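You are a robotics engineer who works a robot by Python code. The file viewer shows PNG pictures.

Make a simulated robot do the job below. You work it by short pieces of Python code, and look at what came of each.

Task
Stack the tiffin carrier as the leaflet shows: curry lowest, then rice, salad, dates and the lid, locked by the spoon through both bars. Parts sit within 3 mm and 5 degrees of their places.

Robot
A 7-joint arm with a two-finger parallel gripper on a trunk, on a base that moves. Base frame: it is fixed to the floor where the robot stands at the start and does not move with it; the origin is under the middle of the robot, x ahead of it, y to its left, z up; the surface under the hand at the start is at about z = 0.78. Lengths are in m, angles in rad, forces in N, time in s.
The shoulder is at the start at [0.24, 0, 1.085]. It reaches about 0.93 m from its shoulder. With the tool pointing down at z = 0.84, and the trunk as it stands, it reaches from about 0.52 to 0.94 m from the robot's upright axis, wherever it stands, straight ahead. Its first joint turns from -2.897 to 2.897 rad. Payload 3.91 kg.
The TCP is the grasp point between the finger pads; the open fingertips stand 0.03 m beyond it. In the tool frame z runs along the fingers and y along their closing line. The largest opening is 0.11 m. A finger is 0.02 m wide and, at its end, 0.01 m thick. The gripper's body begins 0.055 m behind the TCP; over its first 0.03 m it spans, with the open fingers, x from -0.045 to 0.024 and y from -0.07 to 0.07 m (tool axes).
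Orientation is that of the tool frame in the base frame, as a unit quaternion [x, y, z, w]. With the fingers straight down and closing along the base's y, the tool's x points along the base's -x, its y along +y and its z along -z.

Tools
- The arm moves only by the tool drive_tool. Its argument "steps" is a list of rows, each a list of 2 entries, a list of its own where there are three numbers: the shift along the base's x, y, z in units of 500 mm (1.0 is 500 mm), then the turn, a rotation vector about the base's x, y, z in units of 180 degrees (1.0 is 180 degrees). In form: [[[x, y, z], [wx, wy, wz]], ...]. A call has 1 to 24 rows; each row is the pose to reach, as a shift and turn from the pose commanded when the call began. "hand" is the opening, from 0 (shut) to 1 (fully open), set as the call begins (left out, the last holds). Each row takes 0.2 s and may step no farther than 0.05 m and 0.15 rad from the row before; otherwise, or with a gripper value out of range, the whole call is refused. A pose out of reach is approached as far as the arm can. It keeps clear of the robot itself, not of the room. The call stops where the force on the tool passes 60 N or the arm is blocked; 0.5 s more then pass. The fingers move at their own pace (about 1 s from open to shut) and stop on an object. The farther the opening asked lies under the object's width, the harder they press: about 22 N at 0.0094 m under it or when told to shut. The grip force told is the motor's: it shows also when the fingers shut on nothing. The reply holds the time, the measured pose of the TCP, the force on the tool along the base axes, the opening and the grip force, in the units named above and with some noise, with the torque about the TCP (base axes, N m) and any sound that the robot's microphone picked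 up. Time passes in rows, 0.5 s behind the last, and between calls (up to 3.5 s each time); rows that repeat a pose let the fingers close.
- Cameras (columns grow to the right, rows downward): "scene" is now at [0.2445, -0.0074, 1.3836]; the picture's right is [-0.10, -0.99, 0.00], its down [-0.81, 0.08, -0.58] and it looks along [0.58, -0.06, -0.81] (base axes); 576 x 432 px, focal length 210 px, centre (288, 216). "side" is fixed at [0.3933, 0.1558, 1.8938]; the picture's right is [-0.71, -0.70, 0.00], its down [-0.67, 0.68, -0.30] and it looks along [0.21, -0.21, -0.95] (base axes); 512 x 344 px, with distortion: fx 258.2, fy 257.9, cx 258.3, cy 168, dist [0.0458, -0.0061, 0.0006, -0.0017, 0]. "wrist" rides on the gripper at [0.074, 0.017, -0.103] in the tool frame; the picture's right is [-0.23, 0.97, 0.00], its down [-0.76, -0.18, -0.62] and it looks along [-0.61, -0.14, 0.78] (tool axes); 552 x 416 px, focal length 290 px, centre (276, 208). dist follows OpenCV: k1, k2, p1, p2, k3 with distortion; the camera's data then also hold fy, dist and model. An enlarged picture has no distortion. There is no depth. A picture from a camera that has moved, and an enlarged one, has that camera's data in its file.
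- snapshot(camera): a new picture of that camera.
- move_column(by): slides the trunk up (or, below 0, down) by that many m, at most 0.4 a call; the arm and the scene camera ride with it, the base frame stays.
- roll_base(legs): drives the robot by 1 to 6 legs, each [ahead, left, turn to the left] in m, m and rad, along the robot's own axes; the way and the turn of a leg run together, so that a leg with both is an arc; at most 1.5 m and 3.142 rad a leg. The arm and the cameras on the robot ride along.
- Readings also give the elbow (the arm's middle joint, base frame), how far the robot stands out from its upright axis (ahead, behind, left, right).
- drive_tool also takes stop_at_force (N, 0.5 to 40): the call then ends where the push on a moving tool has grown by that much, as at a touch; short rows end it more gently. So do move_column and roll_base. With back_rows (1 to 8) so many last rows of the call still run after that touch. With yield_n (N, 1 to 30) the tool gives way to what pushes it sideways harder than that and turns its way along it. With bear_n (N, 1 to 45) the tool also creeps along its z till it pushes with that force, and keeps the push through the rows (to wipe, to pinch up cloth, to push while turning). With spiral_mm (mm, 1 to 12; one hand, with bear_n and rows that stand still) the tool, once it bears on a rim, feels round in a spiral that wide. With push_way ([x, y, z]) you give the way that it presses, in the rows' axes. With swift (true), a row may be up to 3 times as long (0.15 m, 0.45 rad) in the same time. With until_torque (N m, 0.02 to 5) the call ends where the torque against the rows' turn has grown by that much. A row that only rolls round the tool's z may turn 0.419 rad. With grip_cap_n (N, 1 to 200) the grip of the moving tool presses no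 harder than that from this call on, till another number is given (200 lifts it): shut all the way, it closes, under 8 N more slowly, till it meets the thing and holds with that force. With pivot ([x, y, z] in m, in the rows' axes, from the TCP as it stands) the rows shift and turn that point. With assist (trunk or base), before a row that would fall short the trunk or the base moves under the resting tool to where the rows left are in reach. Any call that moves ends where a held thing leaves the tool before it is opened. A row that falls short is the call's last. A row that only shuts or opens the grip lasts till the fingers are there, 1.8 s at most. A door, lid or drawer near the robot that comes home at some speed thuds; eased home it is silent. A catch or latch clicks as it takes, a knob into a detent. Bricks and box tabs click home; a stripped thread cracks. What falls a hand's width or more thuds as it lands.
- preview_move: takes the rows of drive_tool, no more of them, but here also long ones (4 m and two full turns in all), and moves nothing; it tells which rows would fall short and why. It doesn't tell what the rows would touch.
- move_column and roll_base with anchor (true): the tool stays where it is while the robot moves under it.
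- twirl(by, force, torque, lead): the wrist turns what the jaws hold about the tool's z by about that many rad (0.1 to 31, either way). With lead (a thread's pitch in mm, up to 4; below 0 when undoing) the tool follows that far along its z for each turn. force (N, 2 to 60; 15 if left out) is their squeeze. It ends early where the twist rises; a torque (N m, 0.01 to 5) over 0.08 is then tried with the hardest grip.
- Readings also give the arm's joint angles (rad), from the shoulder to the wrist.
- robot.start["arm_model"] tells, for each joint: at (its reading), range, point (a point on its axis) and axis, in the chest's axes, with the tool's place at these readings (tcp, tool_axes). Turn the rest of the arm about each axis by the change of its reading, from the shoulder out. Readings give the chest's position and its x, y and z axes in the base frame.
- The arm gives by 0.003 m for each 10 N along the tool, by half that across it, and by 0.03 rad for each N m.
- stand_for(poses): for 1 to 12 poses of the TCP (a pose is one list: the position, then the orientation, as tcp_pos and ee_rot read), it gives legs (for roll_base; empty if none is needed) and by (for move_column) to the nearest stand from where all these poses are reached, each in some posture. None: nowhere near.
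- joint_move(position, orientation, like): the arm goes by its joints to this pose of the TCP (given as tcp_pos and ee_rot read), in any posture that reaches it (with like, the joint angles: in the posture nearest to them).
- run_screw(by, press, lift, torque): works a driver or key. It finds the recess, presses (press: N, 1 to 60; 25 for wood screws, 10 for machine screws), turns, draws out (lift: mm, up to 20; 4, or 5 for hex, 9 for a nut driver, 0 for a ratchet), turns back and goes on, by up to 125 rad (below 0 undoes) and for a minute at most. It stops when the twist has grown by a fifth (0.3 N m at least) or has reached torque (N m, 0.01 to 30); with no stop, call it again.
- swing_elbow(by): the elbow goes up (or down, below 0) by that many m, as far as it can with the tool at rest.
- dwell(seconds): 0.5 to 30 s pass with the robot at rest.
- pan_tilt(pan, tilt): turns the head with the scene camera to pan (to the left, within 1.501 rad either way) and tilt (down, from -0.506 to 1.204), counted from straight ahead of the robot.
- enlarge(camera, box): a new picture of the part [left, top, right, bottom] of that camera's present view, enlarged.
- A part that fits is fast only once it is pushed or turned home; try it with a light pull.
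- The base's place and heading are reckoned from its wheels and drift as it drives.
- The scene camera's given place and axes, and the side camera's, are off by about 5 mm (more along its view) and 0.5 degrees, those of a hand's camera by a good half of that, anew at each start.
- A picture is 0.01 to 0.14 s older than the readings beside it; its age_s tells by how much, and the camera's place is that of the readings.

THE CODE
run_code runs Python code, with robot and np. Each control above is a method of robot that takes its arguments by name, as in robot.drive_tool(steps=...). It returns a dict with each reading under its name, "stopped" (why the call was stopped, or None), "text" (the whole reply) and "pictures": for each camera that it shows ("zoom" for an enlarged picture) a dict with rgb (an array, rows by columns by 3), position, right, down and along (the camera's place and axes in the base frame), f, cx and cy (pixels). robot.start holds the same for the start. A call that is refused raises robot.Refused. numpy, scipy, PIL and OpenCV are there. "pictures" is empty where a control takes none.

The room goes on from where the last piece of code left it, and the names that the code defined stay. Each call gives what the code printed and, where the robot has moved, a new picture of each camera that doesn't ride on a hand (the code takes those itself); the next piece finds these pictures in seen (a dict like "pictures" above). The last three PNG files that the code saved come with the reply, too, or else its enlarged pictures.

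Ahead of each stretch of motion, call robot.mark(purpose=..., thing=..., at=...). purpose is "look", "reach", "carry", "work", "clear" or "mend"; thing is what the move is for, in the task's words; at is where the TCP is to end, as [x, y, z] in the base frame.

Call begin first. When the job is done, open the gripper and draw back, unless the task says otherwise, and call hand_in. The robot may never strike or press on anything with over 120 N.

Request:
begin()

```text
The code runs in /workdir/runs/start0.
time: 0.0
tcp_pos: [0.5268, 0.1749, 1.058]
ee_rot: [0.0, 1.0, 0.0, 0.001]
contact_force: [-0.2, 0.2, -1.1]
wrist_torque: [-0.03, -0.02, 0.02]
finger_gap: 0.1099
grasp_force: 0.1
joint angles: [0.614, 1.78, -1.127, 2.229, -1.127, 1.778, -1.433]
elbow: [0.5432, -0.1728, 1.1752]
trunk travel left (down, up): [-0.6, 0.082]
robot x, y, heading: [0.0022, 0.0011, 0.001]
stands out: [0.617, 0.34, 0.34, 0.34]
chest position: [0.1394, 0.0001, 1.0854]
chest axes: [[1.0, 0.0, 0.0], [0.0, 1.0, 0.0], [0.0, 0.0, 1.0]]
head pan, tilt: [-0.099, 0.948]
at 0 s; pictures: scene, side
```

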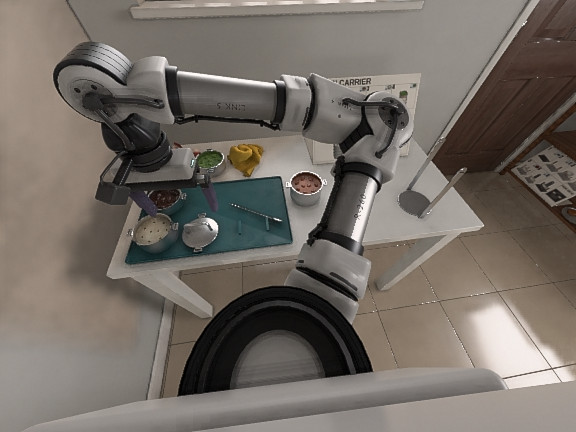

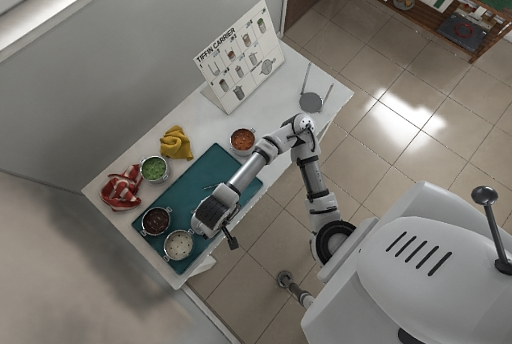

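```python
from PIL import Image
import cv2
print(robot.start.keys())
print(robot.start['arm_model'])
for k,v in robot.start['pictures'].items():
    print(k,{a:b for a,b in v.items() if a!='rgb'})
def save(p,name):
    Image.fromarray(p['rgb']).save(name)
r=robot.enlarge(camera='side',box=[185,0,300,120])
print(r['text'])
p=r['pictures']['zoom']; print({a:b for a,b in p.items() if a!='rgb'}, p['rgb'].shape)
save(p,'leaf.png')
```

```text
dict_keys(['stopped', 'text', 'time', 'tcp_pos', 'ee_rot', 'contact_force', 'wrist_torque', 'finger_gap', 'grasp_force', 'joint angles', 'elbow', 'trunk travel left (down, up)', 'robot x, y, heading', 'stands out', 'chest position', 'chest axes', 'head pan, tilt', 'pictures', 'arm_model'])
{'at': [0.61453, 1.77989, -1.12678, 2.22913, -1.12678, 1.77779, -1.43274], 'range': [[-2.86234, 2.86234], [-1.15192, 2.16421], [-2.56563, 2.56563], [0.03491, 2.56563], [-2.86234, 2.86234], [-2.00713, 2.00713], [-3.00197, 3.00197]], 'point': [[0.1, 0.0, 0.1], [0.1, 0.0, 0.0], [0.1863, -0.0609, 0.0224], [0.4035, -0.1752, 0.0895], [0.42, -0.0623, 0.1281], [0.387, 0.175, 0.1783], [0.387, 0.175, 0.1083]], 'axis': [[0.0, 0.0, -1.0], [-0.5766, -0.817, 0.0], [0.7992, -0.5641, 0.2076], [-0.4008, -0.2428, 0.8834], [-0.1347, 0.9694, 0.2053], [-0.9905, -0.1375, -0.0009], [0.0009, 0.0, -1.0]], 'slides': [False, False, False, False, False, False, False], 'tcp': [0.3872, 0.175, -0.0267], 'tool_axes': [[-1.0, 0.0002, -0.0009], [0.0002, 1.0, 0.0], [0.0009, 0.0, -1.0]]}
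scene {'position': array([ 0.2445, -0.0074,  1.3836]), 'right': array([-0.0995, -0.995 ,  0.    ]), 'down': array([-0.8084,  0.0808, -0.5831]), 'along': array([ 0.5802, -0.058 , -0.8124]), 'f': 210.5, 'cx': 288.0, 'cy': 216.0, 'age_s': 0.046}
wrist {'position': array([0.4536, 0.1926, 1.1615]), 'right': array([0.2261, 0.9741, 0.0011]), 'down': array([ 0.7617, -0.1775,  0.6232]), 'along': array([ 0.6072, -0.1401, -0.7821]), 'f': 290.3, 'cx': 276.0, 'cy': 208.0, 'age_s': 0.045}
side {'position': array([0.3933, 0.1558, 1.8938]), 'right': array([-0.7117, -0.7025,  0.    ]), 'down': array([-0.6708,  0.6796, -0.297 ]), 'along': array([ 0.2086, -0.2113, -0.9549]), 'f': 258.2, 'cx': 258.3, 'cy': 168.0, 'fy': 257.9, 'dist': array([ 0.0458, -0.0061,  0.0006, -0.0017,  0.    ]), 'model': 'radial', 'age_s': 0.097}
2.94 times; it has an f, cx and cy of its own
{'position': array([0.3933, 0.1558, 1.8938]), 'right': array([-0.7117, -0.7025,  0.    ]), 'down': array([-0.6708,  0.6796, -0.297 ]), 'along': array([ 0.2086, -0.2113, -0.9549]), 'f': 758.5, 'cx': 301.7, 'cy': 485.8, 'age_s': 0.097} (346, 512, 3)
at 0 s; pictures: leaf.png
```

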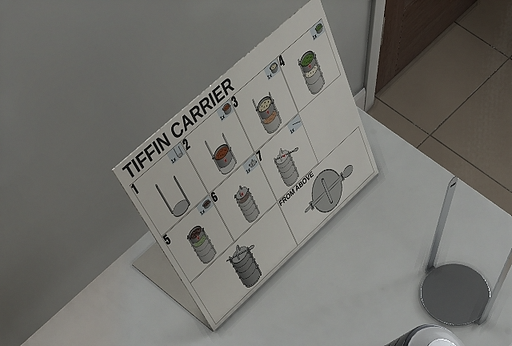

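```python
def zoom(cam,box,name=None,scale=1):
    r=robot.enlarge(camera=cam,box=box)
    p=r['pictures']['zoom']
    if name:
        im=Image.fromarray(p['rgb'])
        if scale!=1: im=im.resize((int(im.width*scale),int(im.height*scale)),Image.LANCZOS)
        im.save(name)
    return p
a=zoom('side',[195,40,255,100],'a.png',2)
b=zoom('side',[235,10,290,65],'b.png',2)
c=zoom('side',[220,50,290,110],'c.png',2)
print(a['rgb'].shape)
```

```text
(346, 512, 3)
at 0 s; pictures: a.png, b.png, c.png
```

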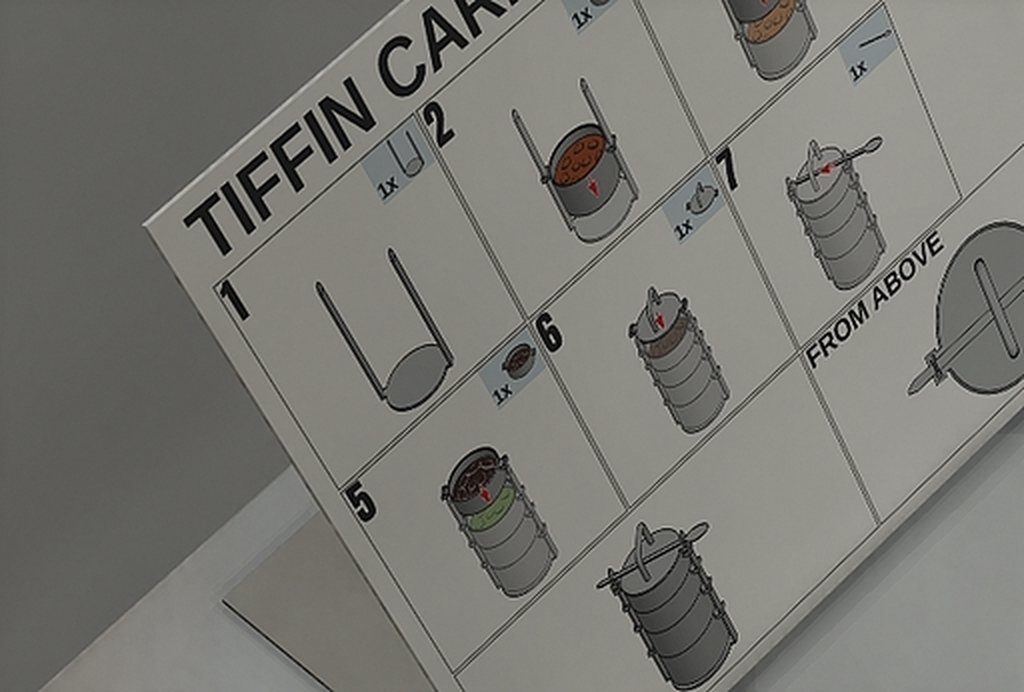

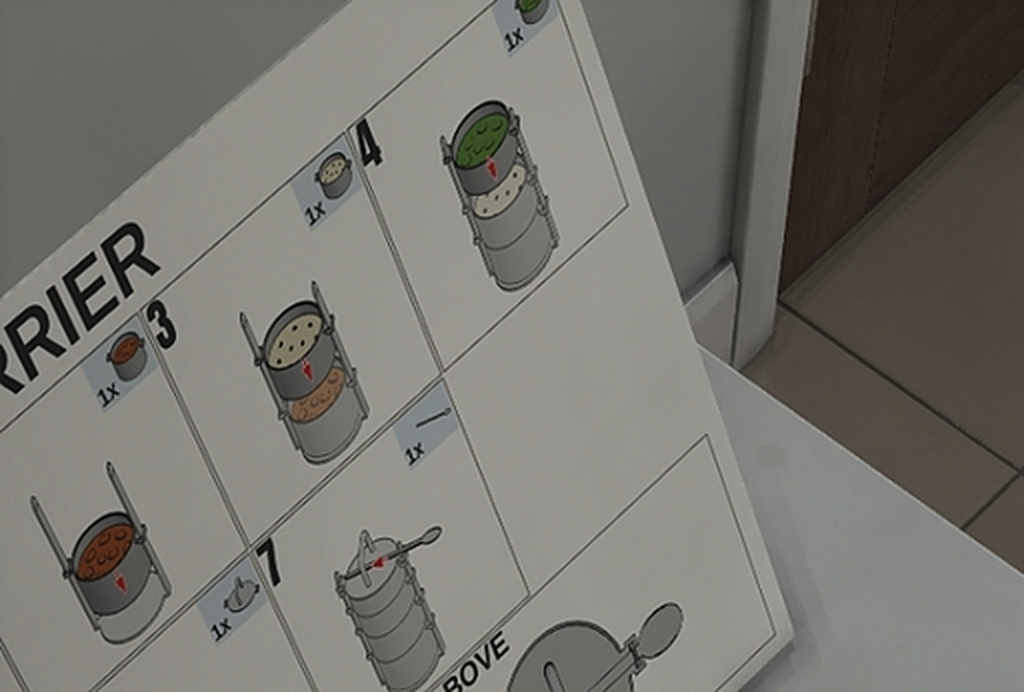

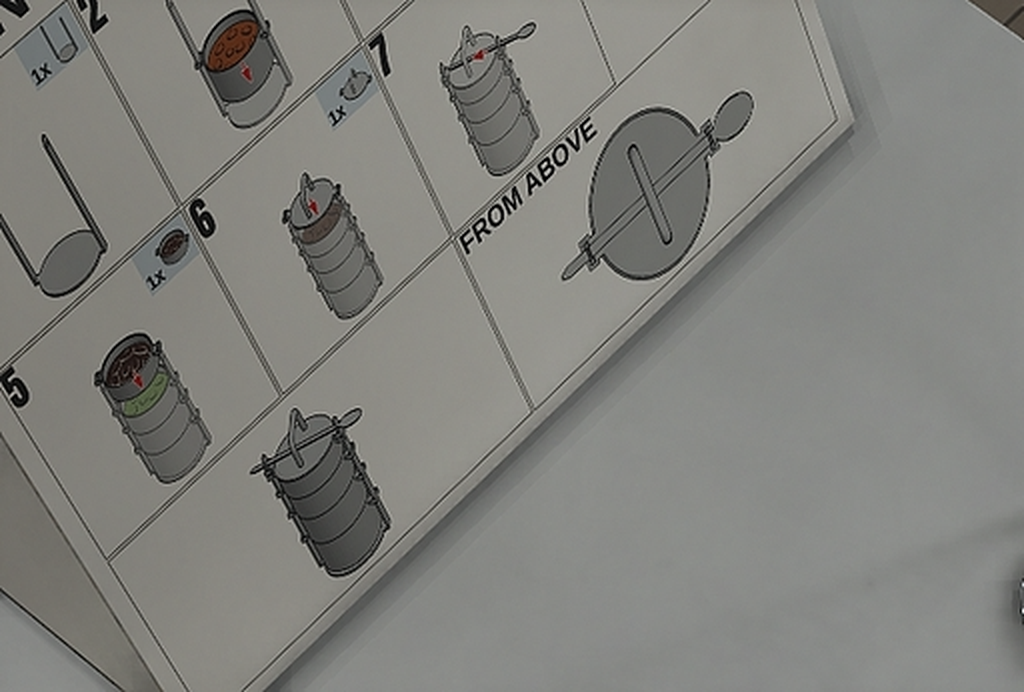

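```python
a=zoom('side',[285,55,345,120],'a.png',2)
b=zoom('scene',[385,130,485,225],'b.png',2)
c=zoom('scene',[120,135,340,270],'c.png',2)
```

```text
at 0 s; pictures: a.png, b.png, c.png
```

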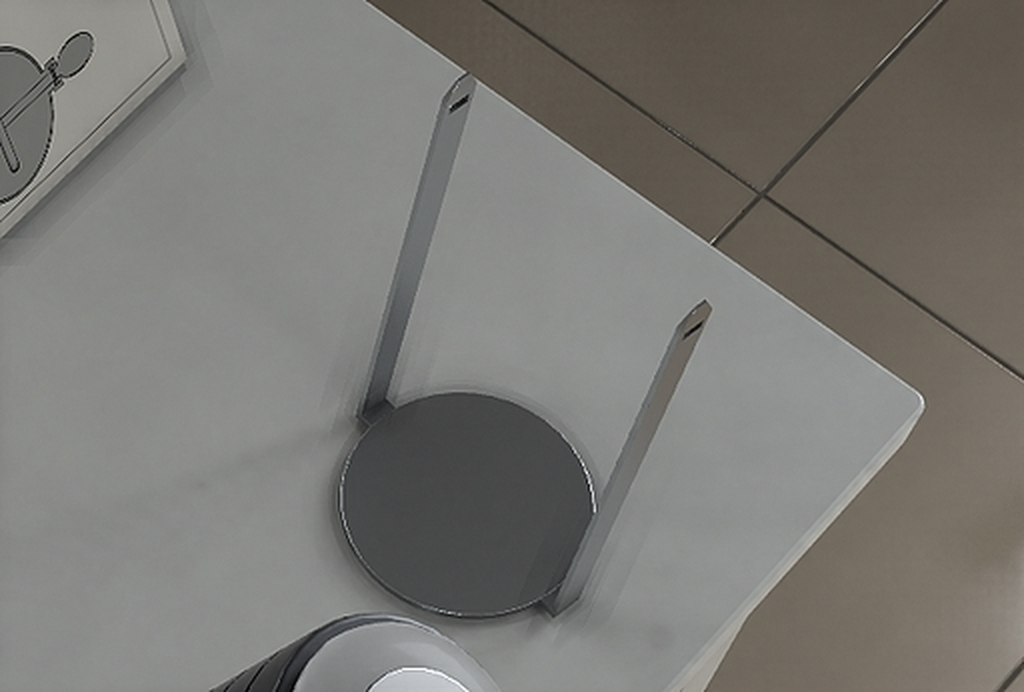

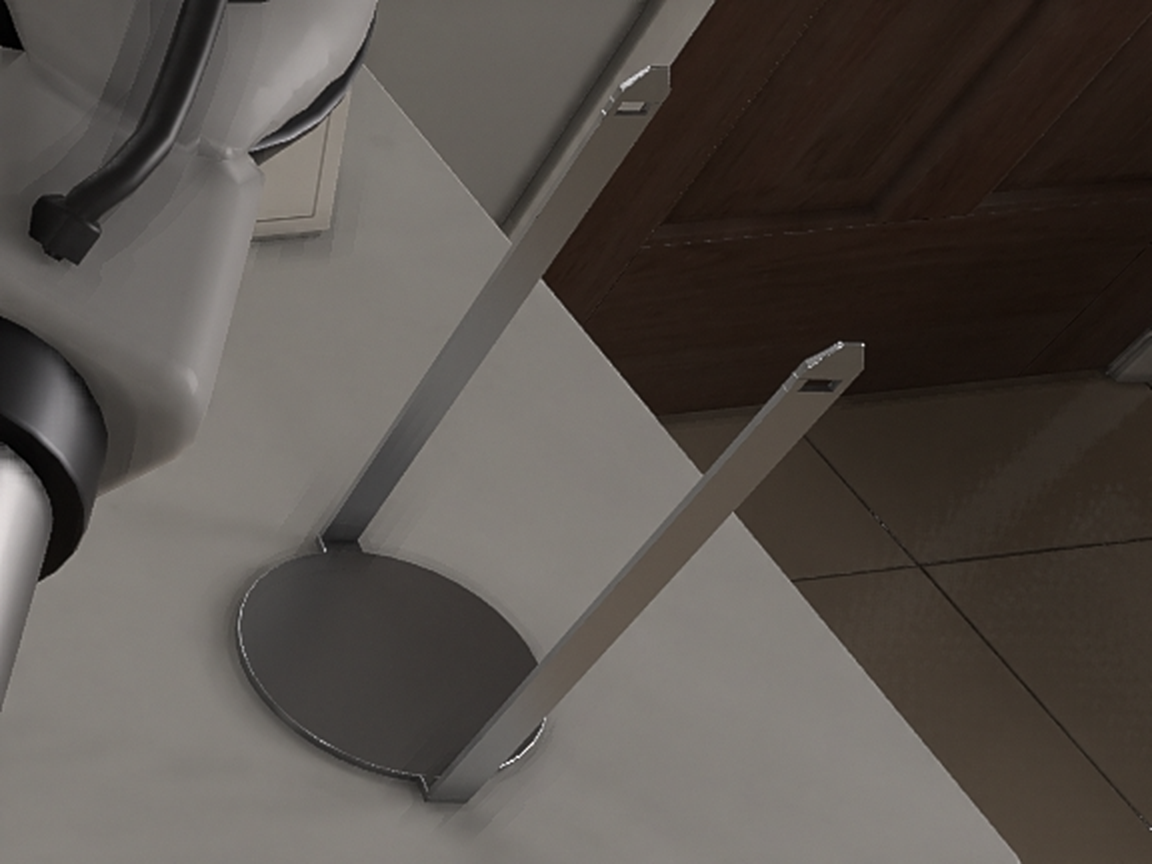

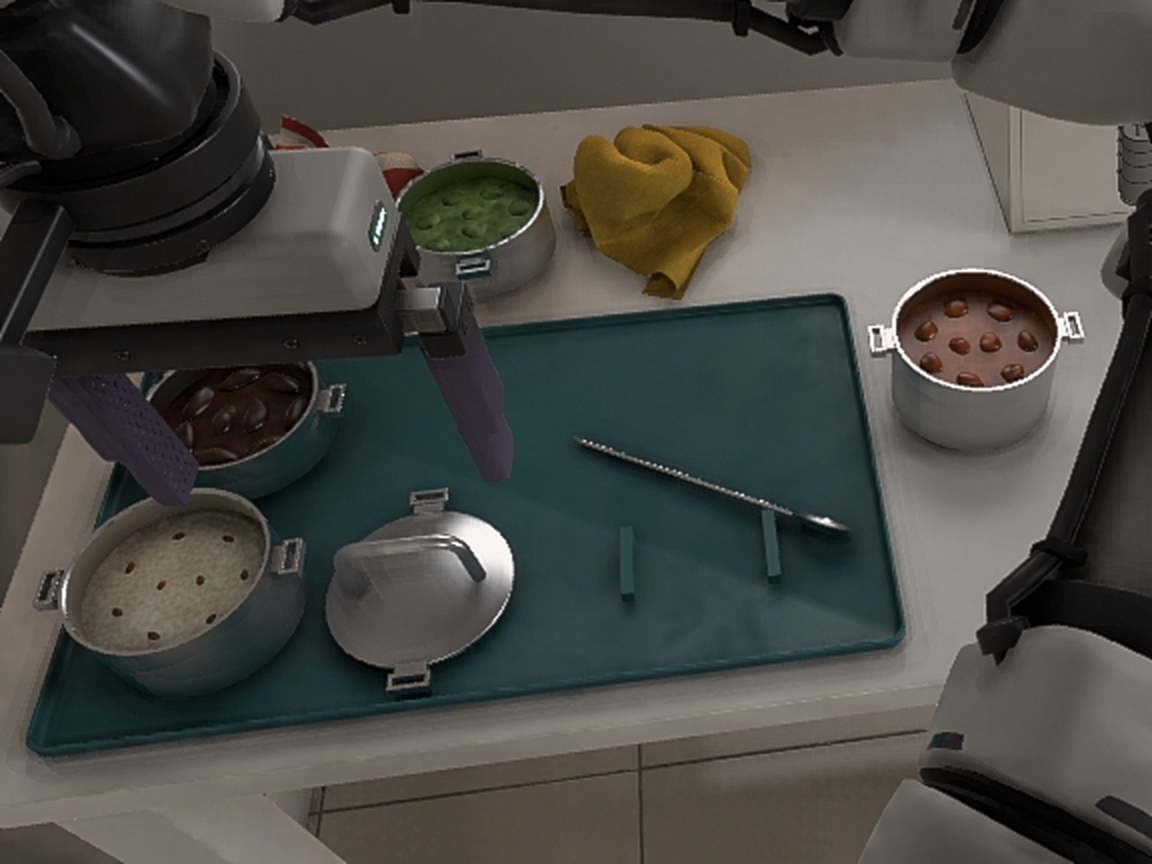

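```python
a=zoom('scene',[222,190,294,244],'a.png',2)
b=zoom('scene',[170,205,230,255],'b.png',2)
w=robot.snapshot(camera='wrist')['pictures']['wrist']
Image.fromarray(w['rgb']).resize((1104,832),Image.LANCZOS).save('c.png')
```

```text
at 0 s; pictures: a.png, b.png, c.png
```

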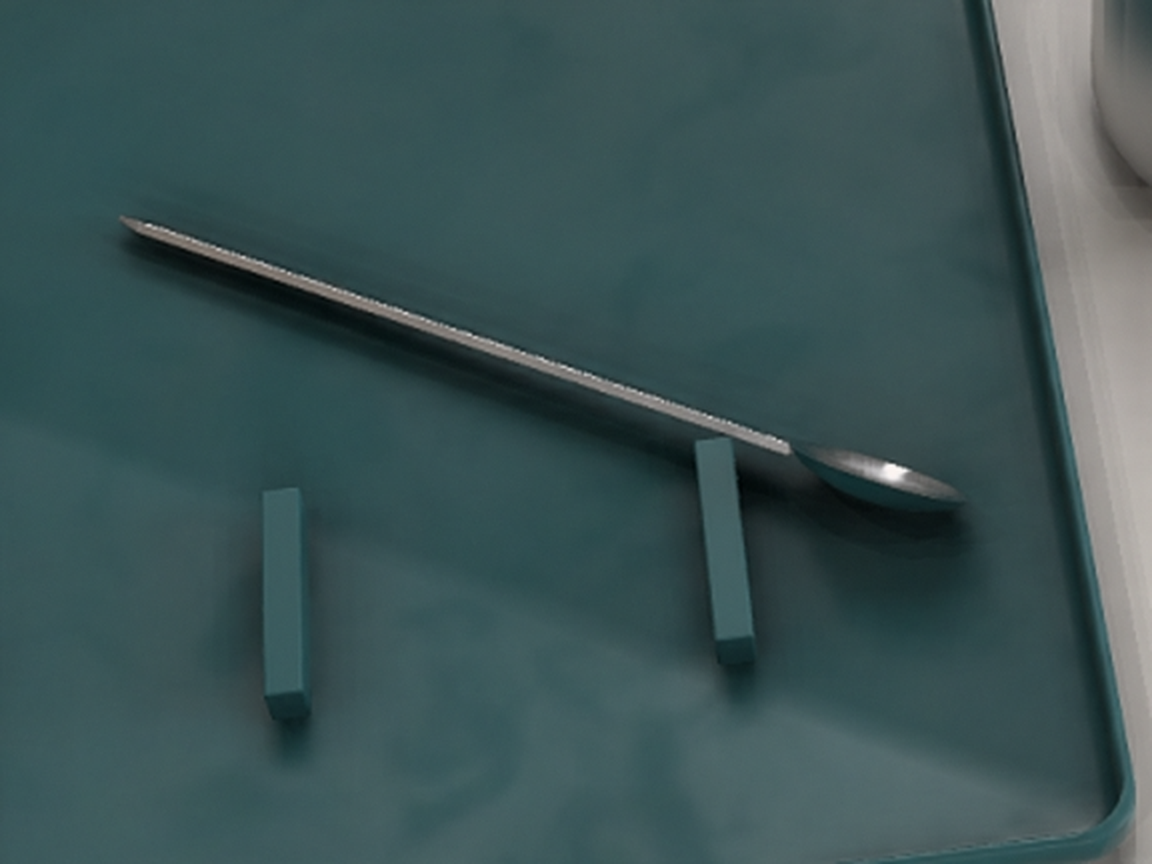

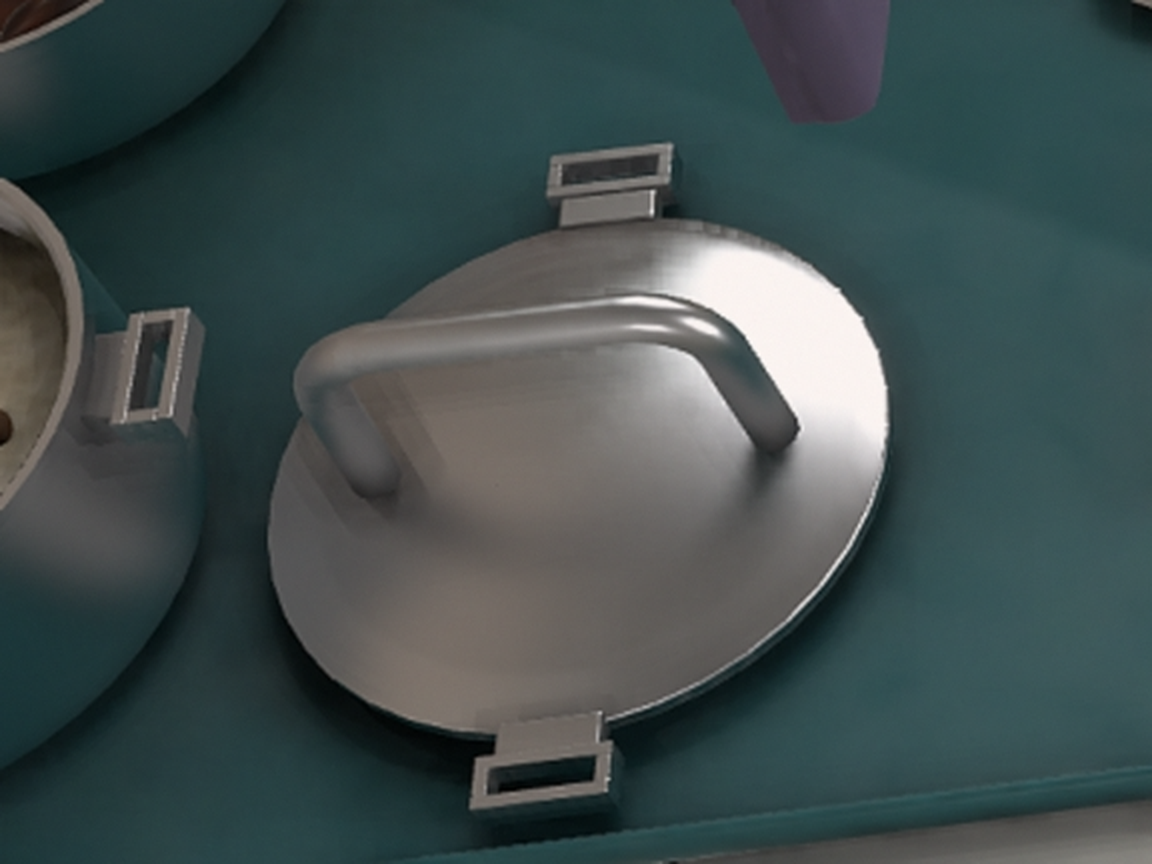

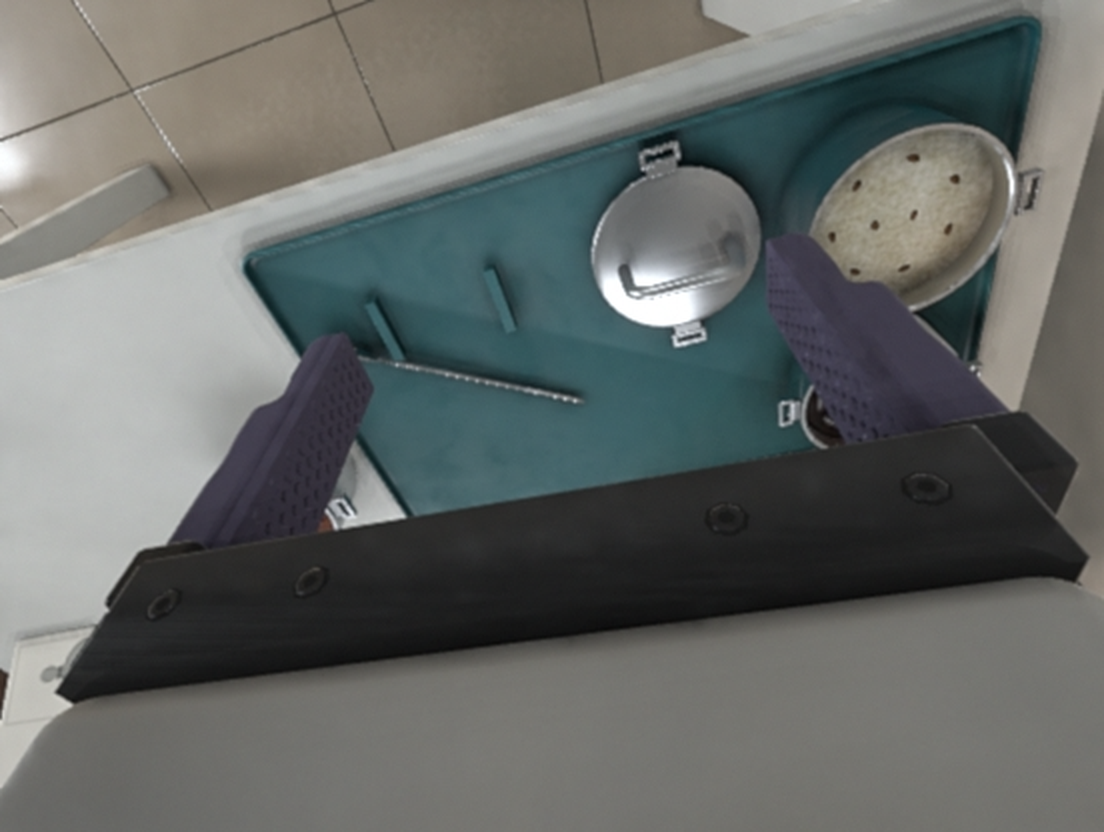

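```python
a=zoom('wrist',[165,120,305,225],'a.png',2)
b=zoom('side',[130,140,250,270],'b.png',2)
c=zoom('scene',[258,204,290,228],'c.png',2)
```

```text
at 0 s; pictures: a.png, b.png, c.png
```

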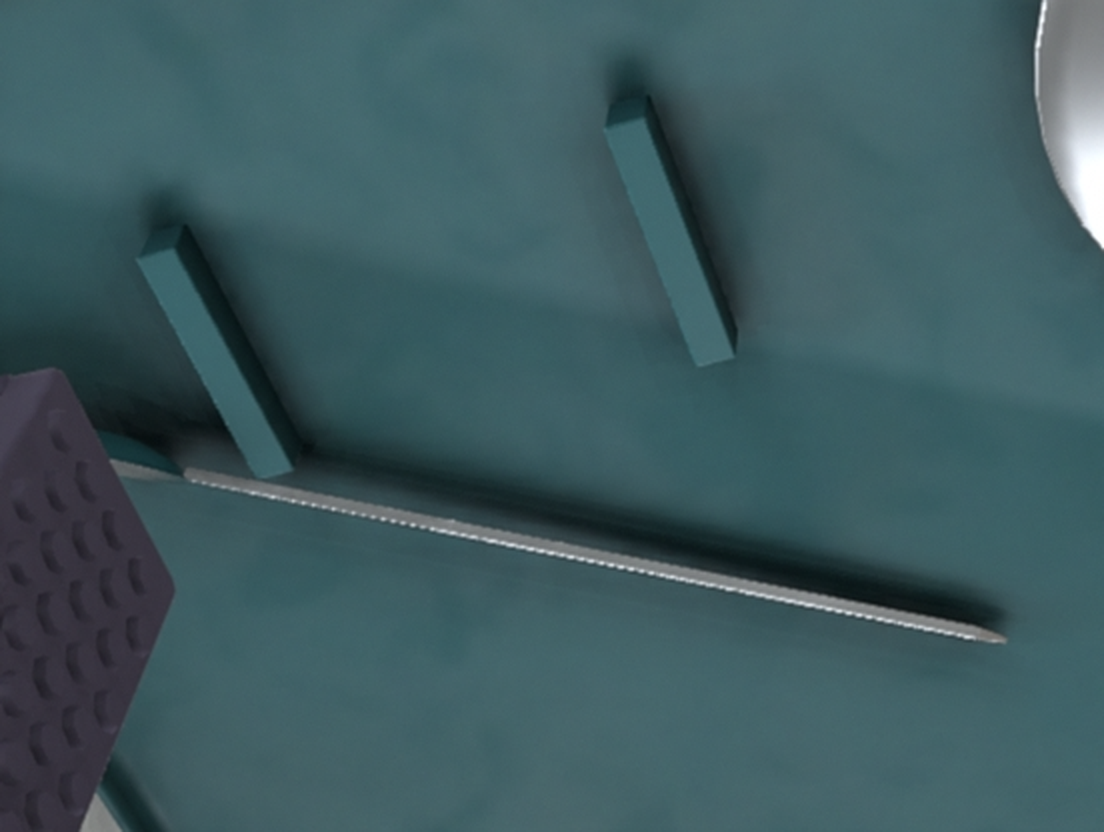

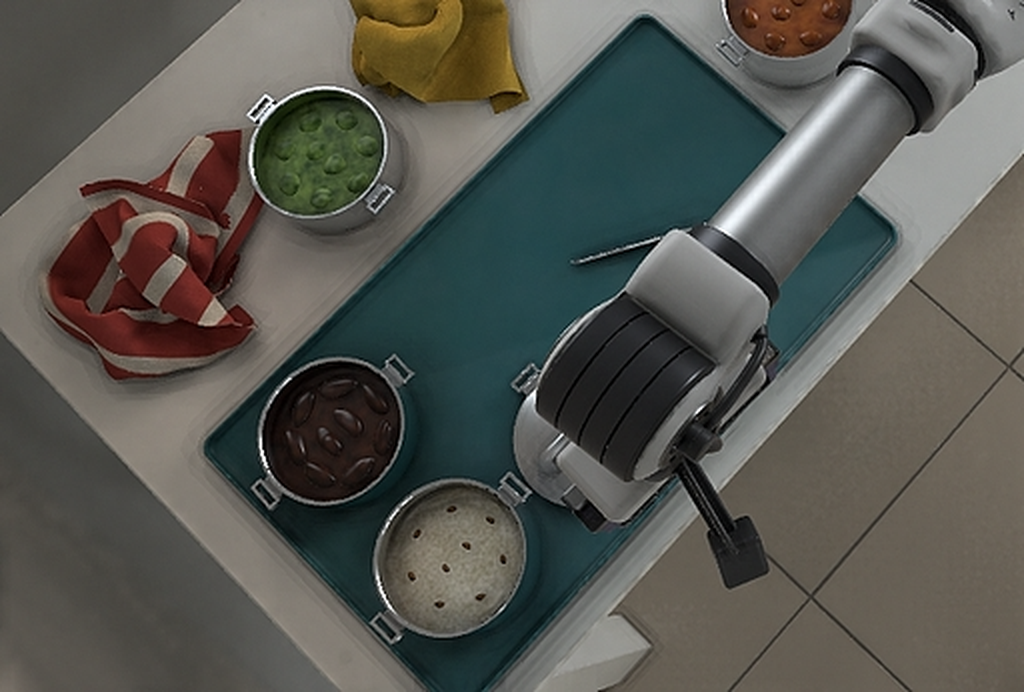

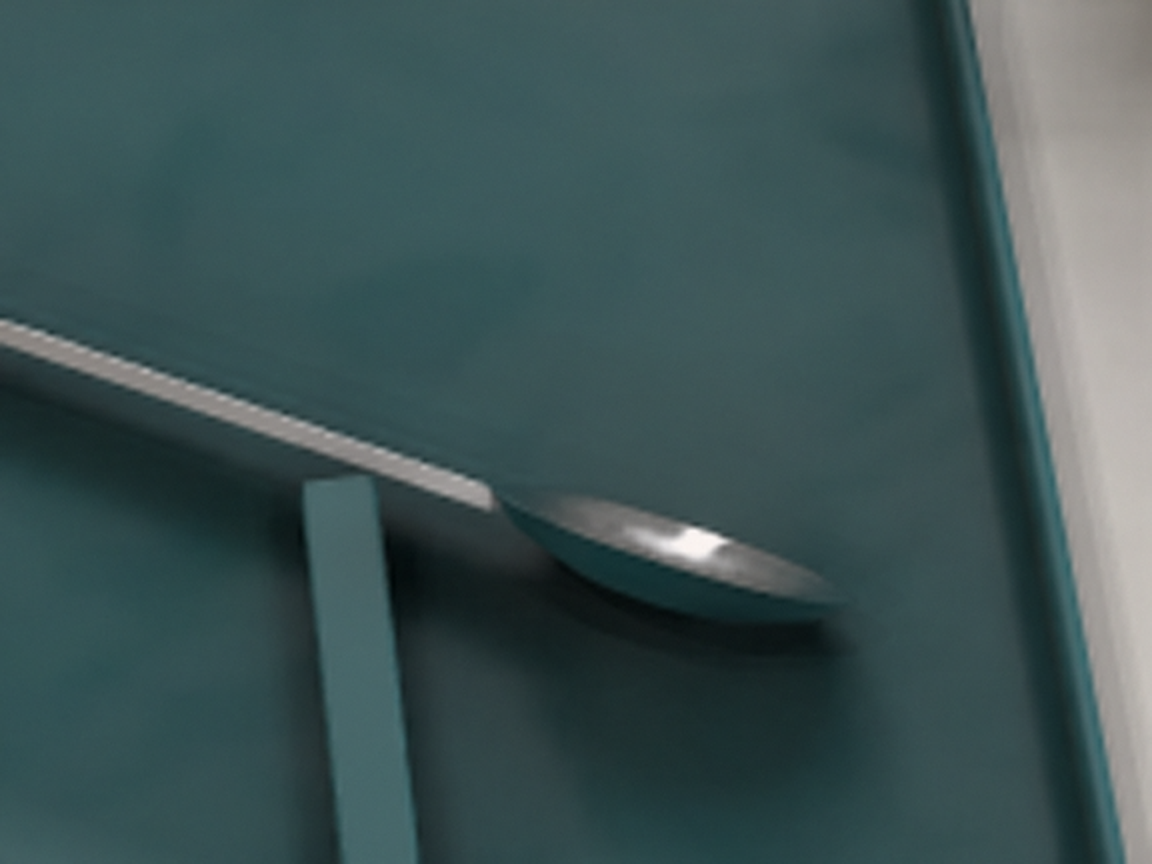

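```python
from scipy.spatial.transform import Rotation as Rot
from scipy.optimize import least_squares
np.set_printoptions(precision=4,suppress=True,linewidth=150)
def ray(p,u,v,s=1):
    u=u/s; v=v/s
    x=(u-p['cx'])/p['f']; y=(v-p['cy'])/p.get('fy',p['f'])
    if 'dist' in p:
        pt=cv2.undistortPoints(np.array([[[x,y]]],float),np.eye(3),np.array(p['dist']))[0,0]; x,y=pt
    d=np.array(p['right'])*x+np.array(p['down'])*y+np.array(p['along'])
    return np.array(p['position'],float),d/np.linalg.norm(d)
def onz(p,u,v,z,s=1):
    o,d=ray(p,u,v,s); return o+d*(z-o[2])/d[2]
def tri(*rays):
    A=np.zeros((3,3)); b=np.zeros(3)
    for o,d in rays:
        M=np.eye(3)-np.outer(d,d); A+=M; b+=M@o
    X=np.linalg.solve(A,b)
    return X,[round(float(np.linalg.norm(np.cross(X-o,d))),4) for o,d in rays]
def proj(p,X,s=1):
    X=np.atleast_2d(X)-np.array(p['position'])
    z=X@np.array(p['along']); x=X@np.array(p['right'])/z; y=X@np.array(p['down'])/z
    if 'dist' in p:
        k1,k2,p1,p2,k3=p['dist']; r2=x*x+y*y; g=1+k1*r2+k2*r2**2+k3*r2**3
        x,y=x*g+2*p1*x*y+p2*(r2+2*x*x), y*g+p1*(r2+2*y*y)+2*p2*x*y
    return np.stack([p['f']*x+p['cx'],p.get('fy',p['f'])*y+p['cy']],1)*s
sF=zoom('side',[285,55,345,120]); cF=zoom('scene',[385,130,485,225])
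for n,a,b in [('far tip',(466,74),(659,68)),('far slot',(459,103),(632,107)),('near tip',(703,302),(851,345)),('near slot',(692,331),(819,385)),('near bot',(566,606),(448,799)),('far bot',(375,407),(343,541))]:
    print(n,*tri(ray(sF,*a,2),ray(cF,*b,2)))
sT=zoom('side',[130,140,250,270]); cT=zoom('scene',[120,135,340,270])
for n,a,b in [('rice ear R',(514,487),(288,554)),('rice ear L',(386,627),(48,589)),('dates ear R',(398,370),(332,398)),('salad far',(261,107),(467,156)),('salad near',(381,198),(473,267)),('curry L',(730,48),(880,338)),('lid far',(526,378),(430,497)),('spoon tip',(571,264),(574,439))]:
    print(n,*tri(ray(sT,*a,2),ray(cT,*b,2)))
```

```text
far tip [ 0.7494 -0.5168  1.0119] [0.0053, 0.0053]
far slot [ 0.7479 -0.515   0.9985] [0.0054, 0.0054]
near tip [ 0.6195 -0.5027  1.0107] [0.0054, 0.0054]
near slot [ 0.6174 -0.5002  0.9978] [0.006, 0.006]
near bot [ 0.6204 -0.5047  0.7835] [0.0055, 0.0055]
far bot [ 0.7497 -0.5196  0.7868] [0.0056, 0.0056]
rice ear R [0.625  0.2966 0.8494] [0.002, 0.002]
rice ear L [0.6152 0.4256 0.8497] [0.0032, 0.0032]
dates ear R [0.7586 0.3033 0.8335] [0.0012, 0.0012]
salad far [1.0017 0.2438 0.8372] [0.0001, 0.0001]
salad near [0.8734 0.2246 0.8361] [0.0005, 0.0005]
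curry L [ 0.767  -0.0586  0.8424] [0.0012, 0.0012]
lid far [0.6922 0.2405 0.8046] [0.0011, 0.0011]
spoon tip [0.7392 0.1538 0.795 ] [0.0001, 0.0001]
at 0 s; pictures: 016_zoom.png, 017_zoom.png, 018_zoom.png
```

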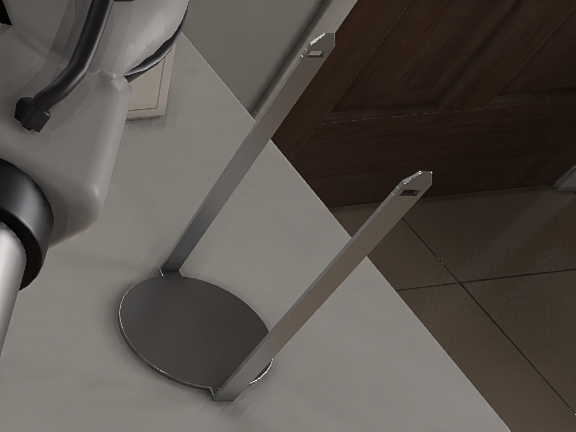

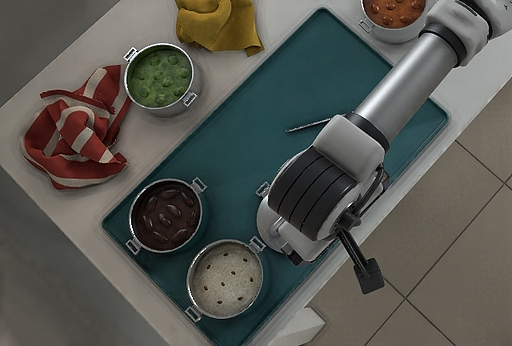

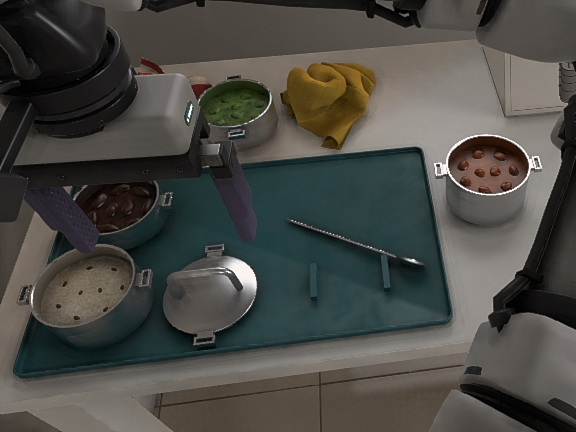

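```python
cC=zoom('scene',[280,165,336,210],'a.png',2)
sC=zoom('side',[222,122,266,160],'b.png',2)
cH=zoom('scene',[50,70,240,230],'c.png',2)
```

```text
at 0 s; pictures: a.png, b.png, c.png
```

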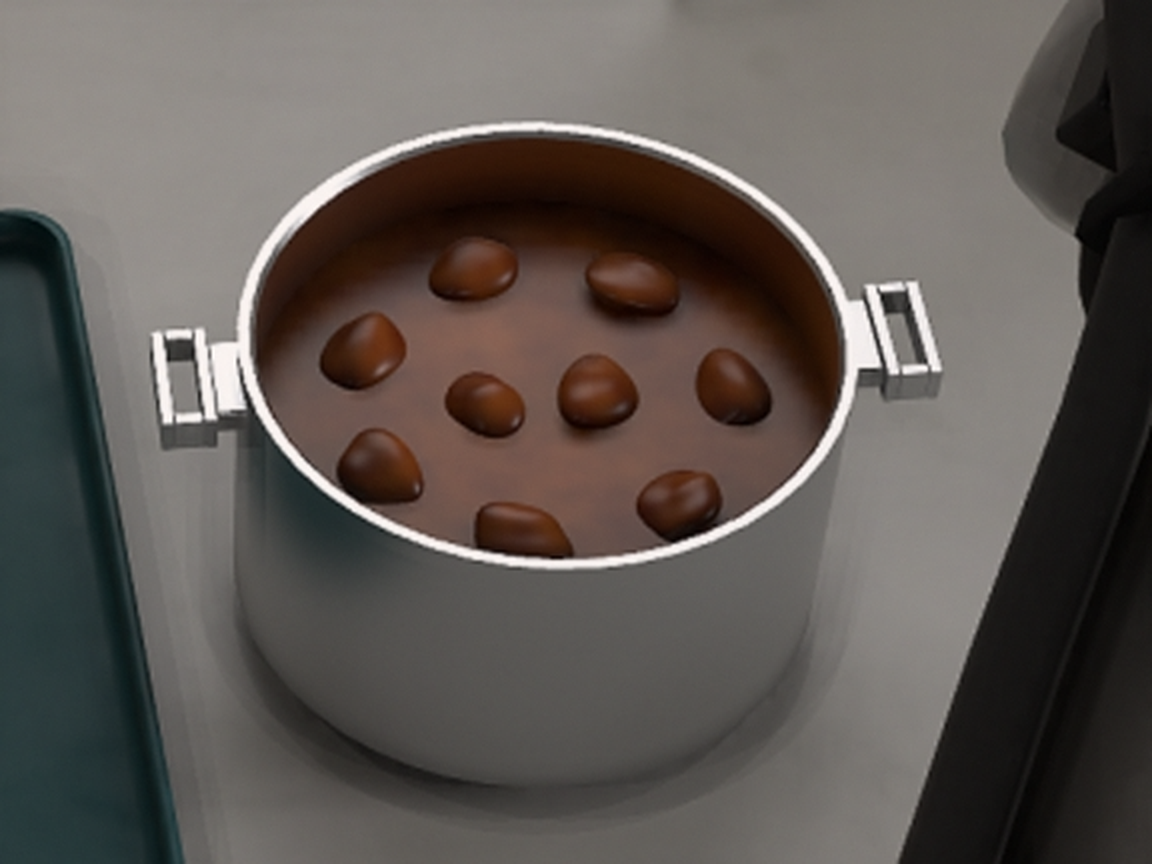

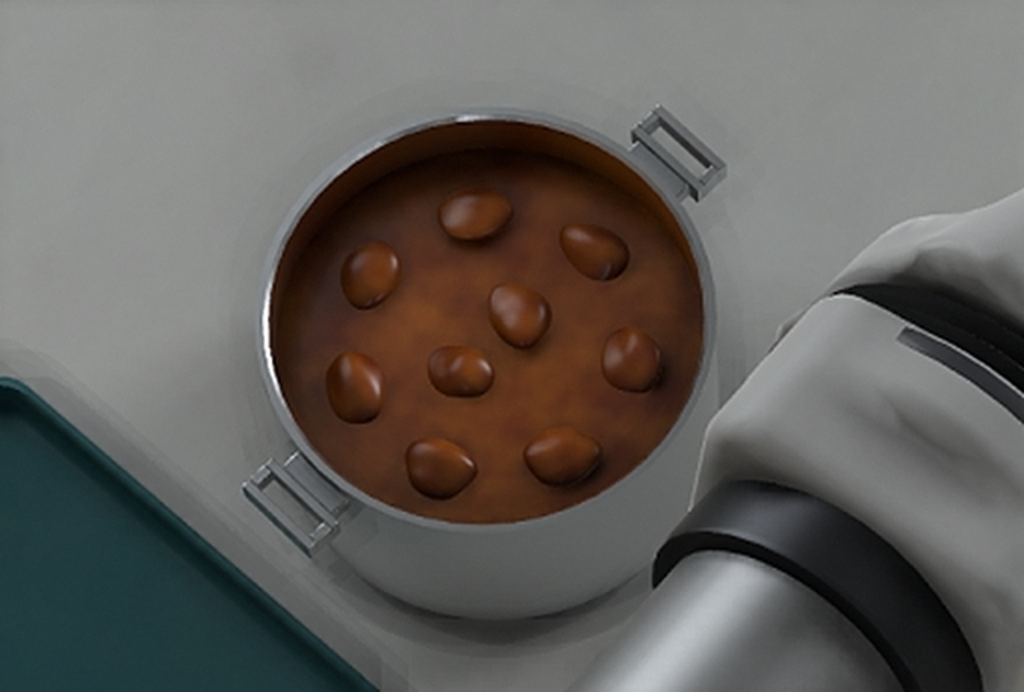

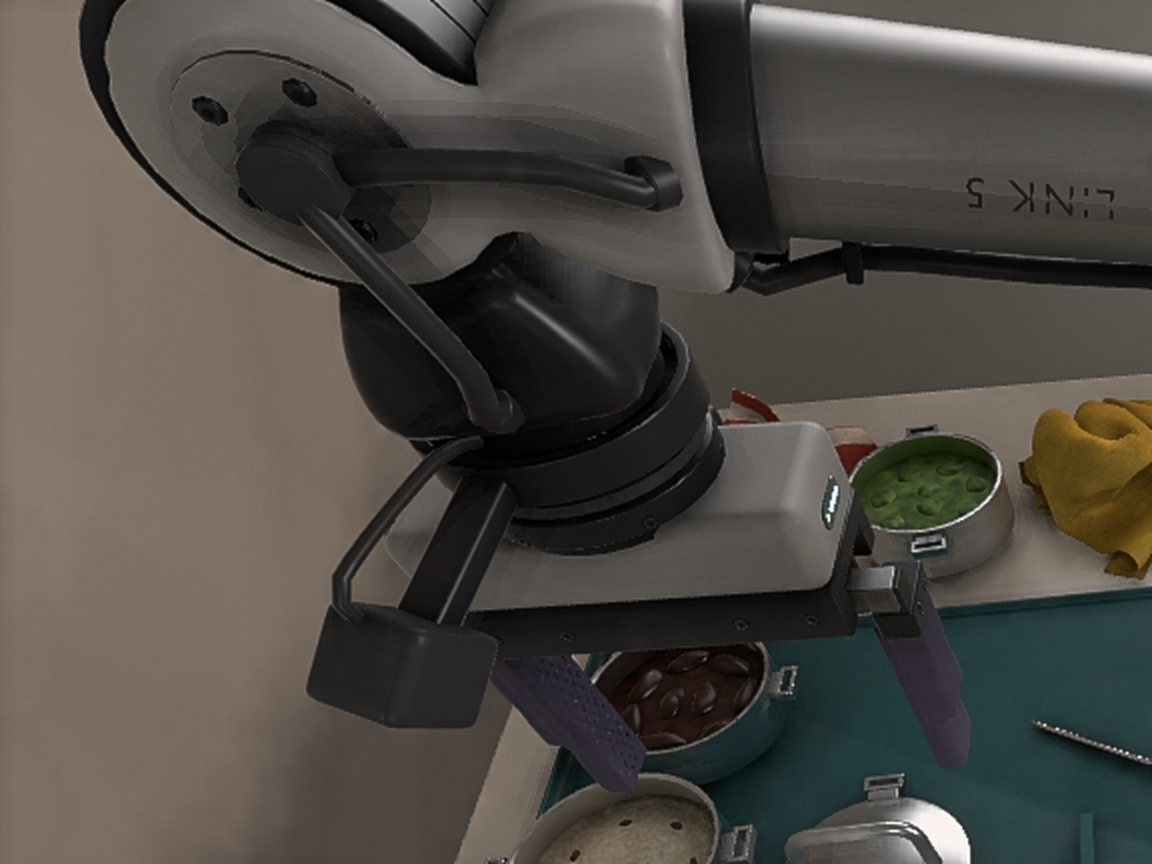

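```python
eL,_=tri(ray(cC,184,377,2),ray(sC,291,497,2)); eR,_2=tri(ray(cC,903,327,2),ray(sC,679,145,2))
print(eL,_,eR,_2,np.linalg.norm(eL-eR))
rimc=[(238,340),(530,122),(858,350),(565,571),(300,205),(790,228),(330,490),(780,500)]
rims=[(261,330),(490,108),(716,310),(480,532),(330,170),(660,177),(660,458)]
def fitcirc(P):
    P=np.array(P); f=lambda q:np.hypot(P[:,0]-q[0],P[:,1]-q[1])-q[2]
    r=least_squares(f,[*P[:,:2].mean(0),0.05]); return r.x,r.fun
for z in (0.84,0.845,0.85):
    print(z,fitcirc([onz(cC,*q,z,2) for q in rimc]),fitcirc([onz(sC,*q,z,2) for q in rims])[0])
# ear dims
z=0.842
for n,pts in [('outer',[(150,332),(205,327),(217,422),(161,426)]),('inner',[(164,341),(194,338),(203,413),(174,415)])]:
    P=np.array([onz(cC,*q,z,2) for q in pts]); print(n,np.linalg.norm(P-np.roll(P,1,0),axis=1))
# bar width
for z,a,b in [(0.998,(790,385),(846,383))]:
    print(np.linalg.norm(onz(cF,*a,z,2)-onz(cF,*b,z,2)))
print('slot',np.linalg.norm(onz(cF,803,385,.998,2)-onz(cF,836,384,.998,2)),'tip',np.linalg.norm(onz(cF,840,344,1.01,2)-onz(cF,863,343,1.01,2)))
print('bottom',np.linalg.norm(onz(cF,428,800,.783,2)-onz(cF,468,800,.783,2)))
```

```text
[ 0.7641 -0.057   0.8454] [0.0009, 0.0009] [ 0.7633 -0.1892  0.8453] [0.0025, 0.0025] 0.13222263789145555
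0.84 (array([ 0.7733, -0.1268,  0.0574]), array([ 0.0002,  0.0008,  0.0006,  0.0007,  0.    , -0.0014, -0.001 ,  0.0001])) [ 0.7655 -0.1233  0.0557]
0.845 (array([ 0.7684, -0.1257,  0.0569]), array([ 0.0002,  0.0008,  0.0006,  0.0007,  0.    , -0.0014, -0.001 ,  0.0001])) [ 0.7637 -0.122   0.0554]
0.85 (array([ 0.7635, -0.1246,  0.0564]), array([ 0.0002,  0.0008,  0.0006,  0.0007,  0.    , -0.0014, -0.001 ,  0.0001])) [ 0.762  -0.1207  0.0552]
outer [0.024  0.0103 0.0243 0.0103]
inner [0.0189 0.0056 0.0192 0.0053]
0.016749180476465186
slot 0.00982833499951882 tip 0.006834409823376882
bottom 0.015345564826249726
at 0 s; pictures: none, as the robot has not moved
```

```python
# food depth in curry: far wall
c0=np.array([0.7684,-0.1257]);
def wall_z(p,u,v,c,r,s=2,far=True):
    o,d=ray(p,u,v,s); a=d[:2]@d[:2]; b=2*d[:2]@(o[:2]-c); cc=(o[:2]-c)@(o[:2]-c)-r*r
    t=(-b+(1 if far else -1)*np.sqrt(b*b-4*a*cc))/(2*a); return (o+t*d)[2]
print('rim in',wall_z(cC,530,136,c0,0.0545),'food',wall_z(cC,528,203,c0,0.0545),'bottom',wall_z(cC,545,787,c0,0.0565,far=False),'rim near',wall_z(cC,565,571,c0,0.0569,far=False))
R0=Rot.from_quat([0,1,0,0])
def Rz(deg): return Rot.from_euler('z',deg,degrees=True)
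def pose(p,yaw): return list(p)+list((Rz(yaw)*R0).as_quat())
poses=[pose([0.708,-0.123,0.868],90),pose([0.691,-0.456,1.11],-6),pose([0.691,-0.456,0.868],-6),pose([0.565,0.357,0.87],94),pose([0.93,0.288,0.85],8.5),pose([0.703,0.368,0.85],90),pose([0.63,0.24,0.85],90),pose([0.45,-0.485,1.02],0)]
r=robot.stand_for(poses=poses); print(r['text'])
r=robot.preview_move(steps=[[[ (0.708-0.5268)/.5,(-0.123-0.1749)/.5,(0.9-1.058)/.5],[0,0,0.5]]]); print(r)
```

```text
rim in 0.8443430970891909 food 0.8268317020764289 bottom 0.7821162010656793 rim near 0.8441863391575339
legs: [[0.225, 0.0, 0.0]]
by: 0.0
{'stopped': None, 'text': 'would fall short: row 1 (row 1: joint 6, 7 at its end (1 is at the shoulder); short by 0.149 m and 0.611 rad; another posture of the arm reaches the last pose; with assist the robot looks for a place from which the rows are in reach)', 'would fall short': 'row 1 (row 1: joint 6, 7 at its end (1 is at the shoulder); short by 0.149 m and 0.611 rad; another posture of the arm reaches the last pose; with assist the robot looks for a place from which the rows are in reach)', 'pictures': {}}
at 0 s; pictures: scene, side
```

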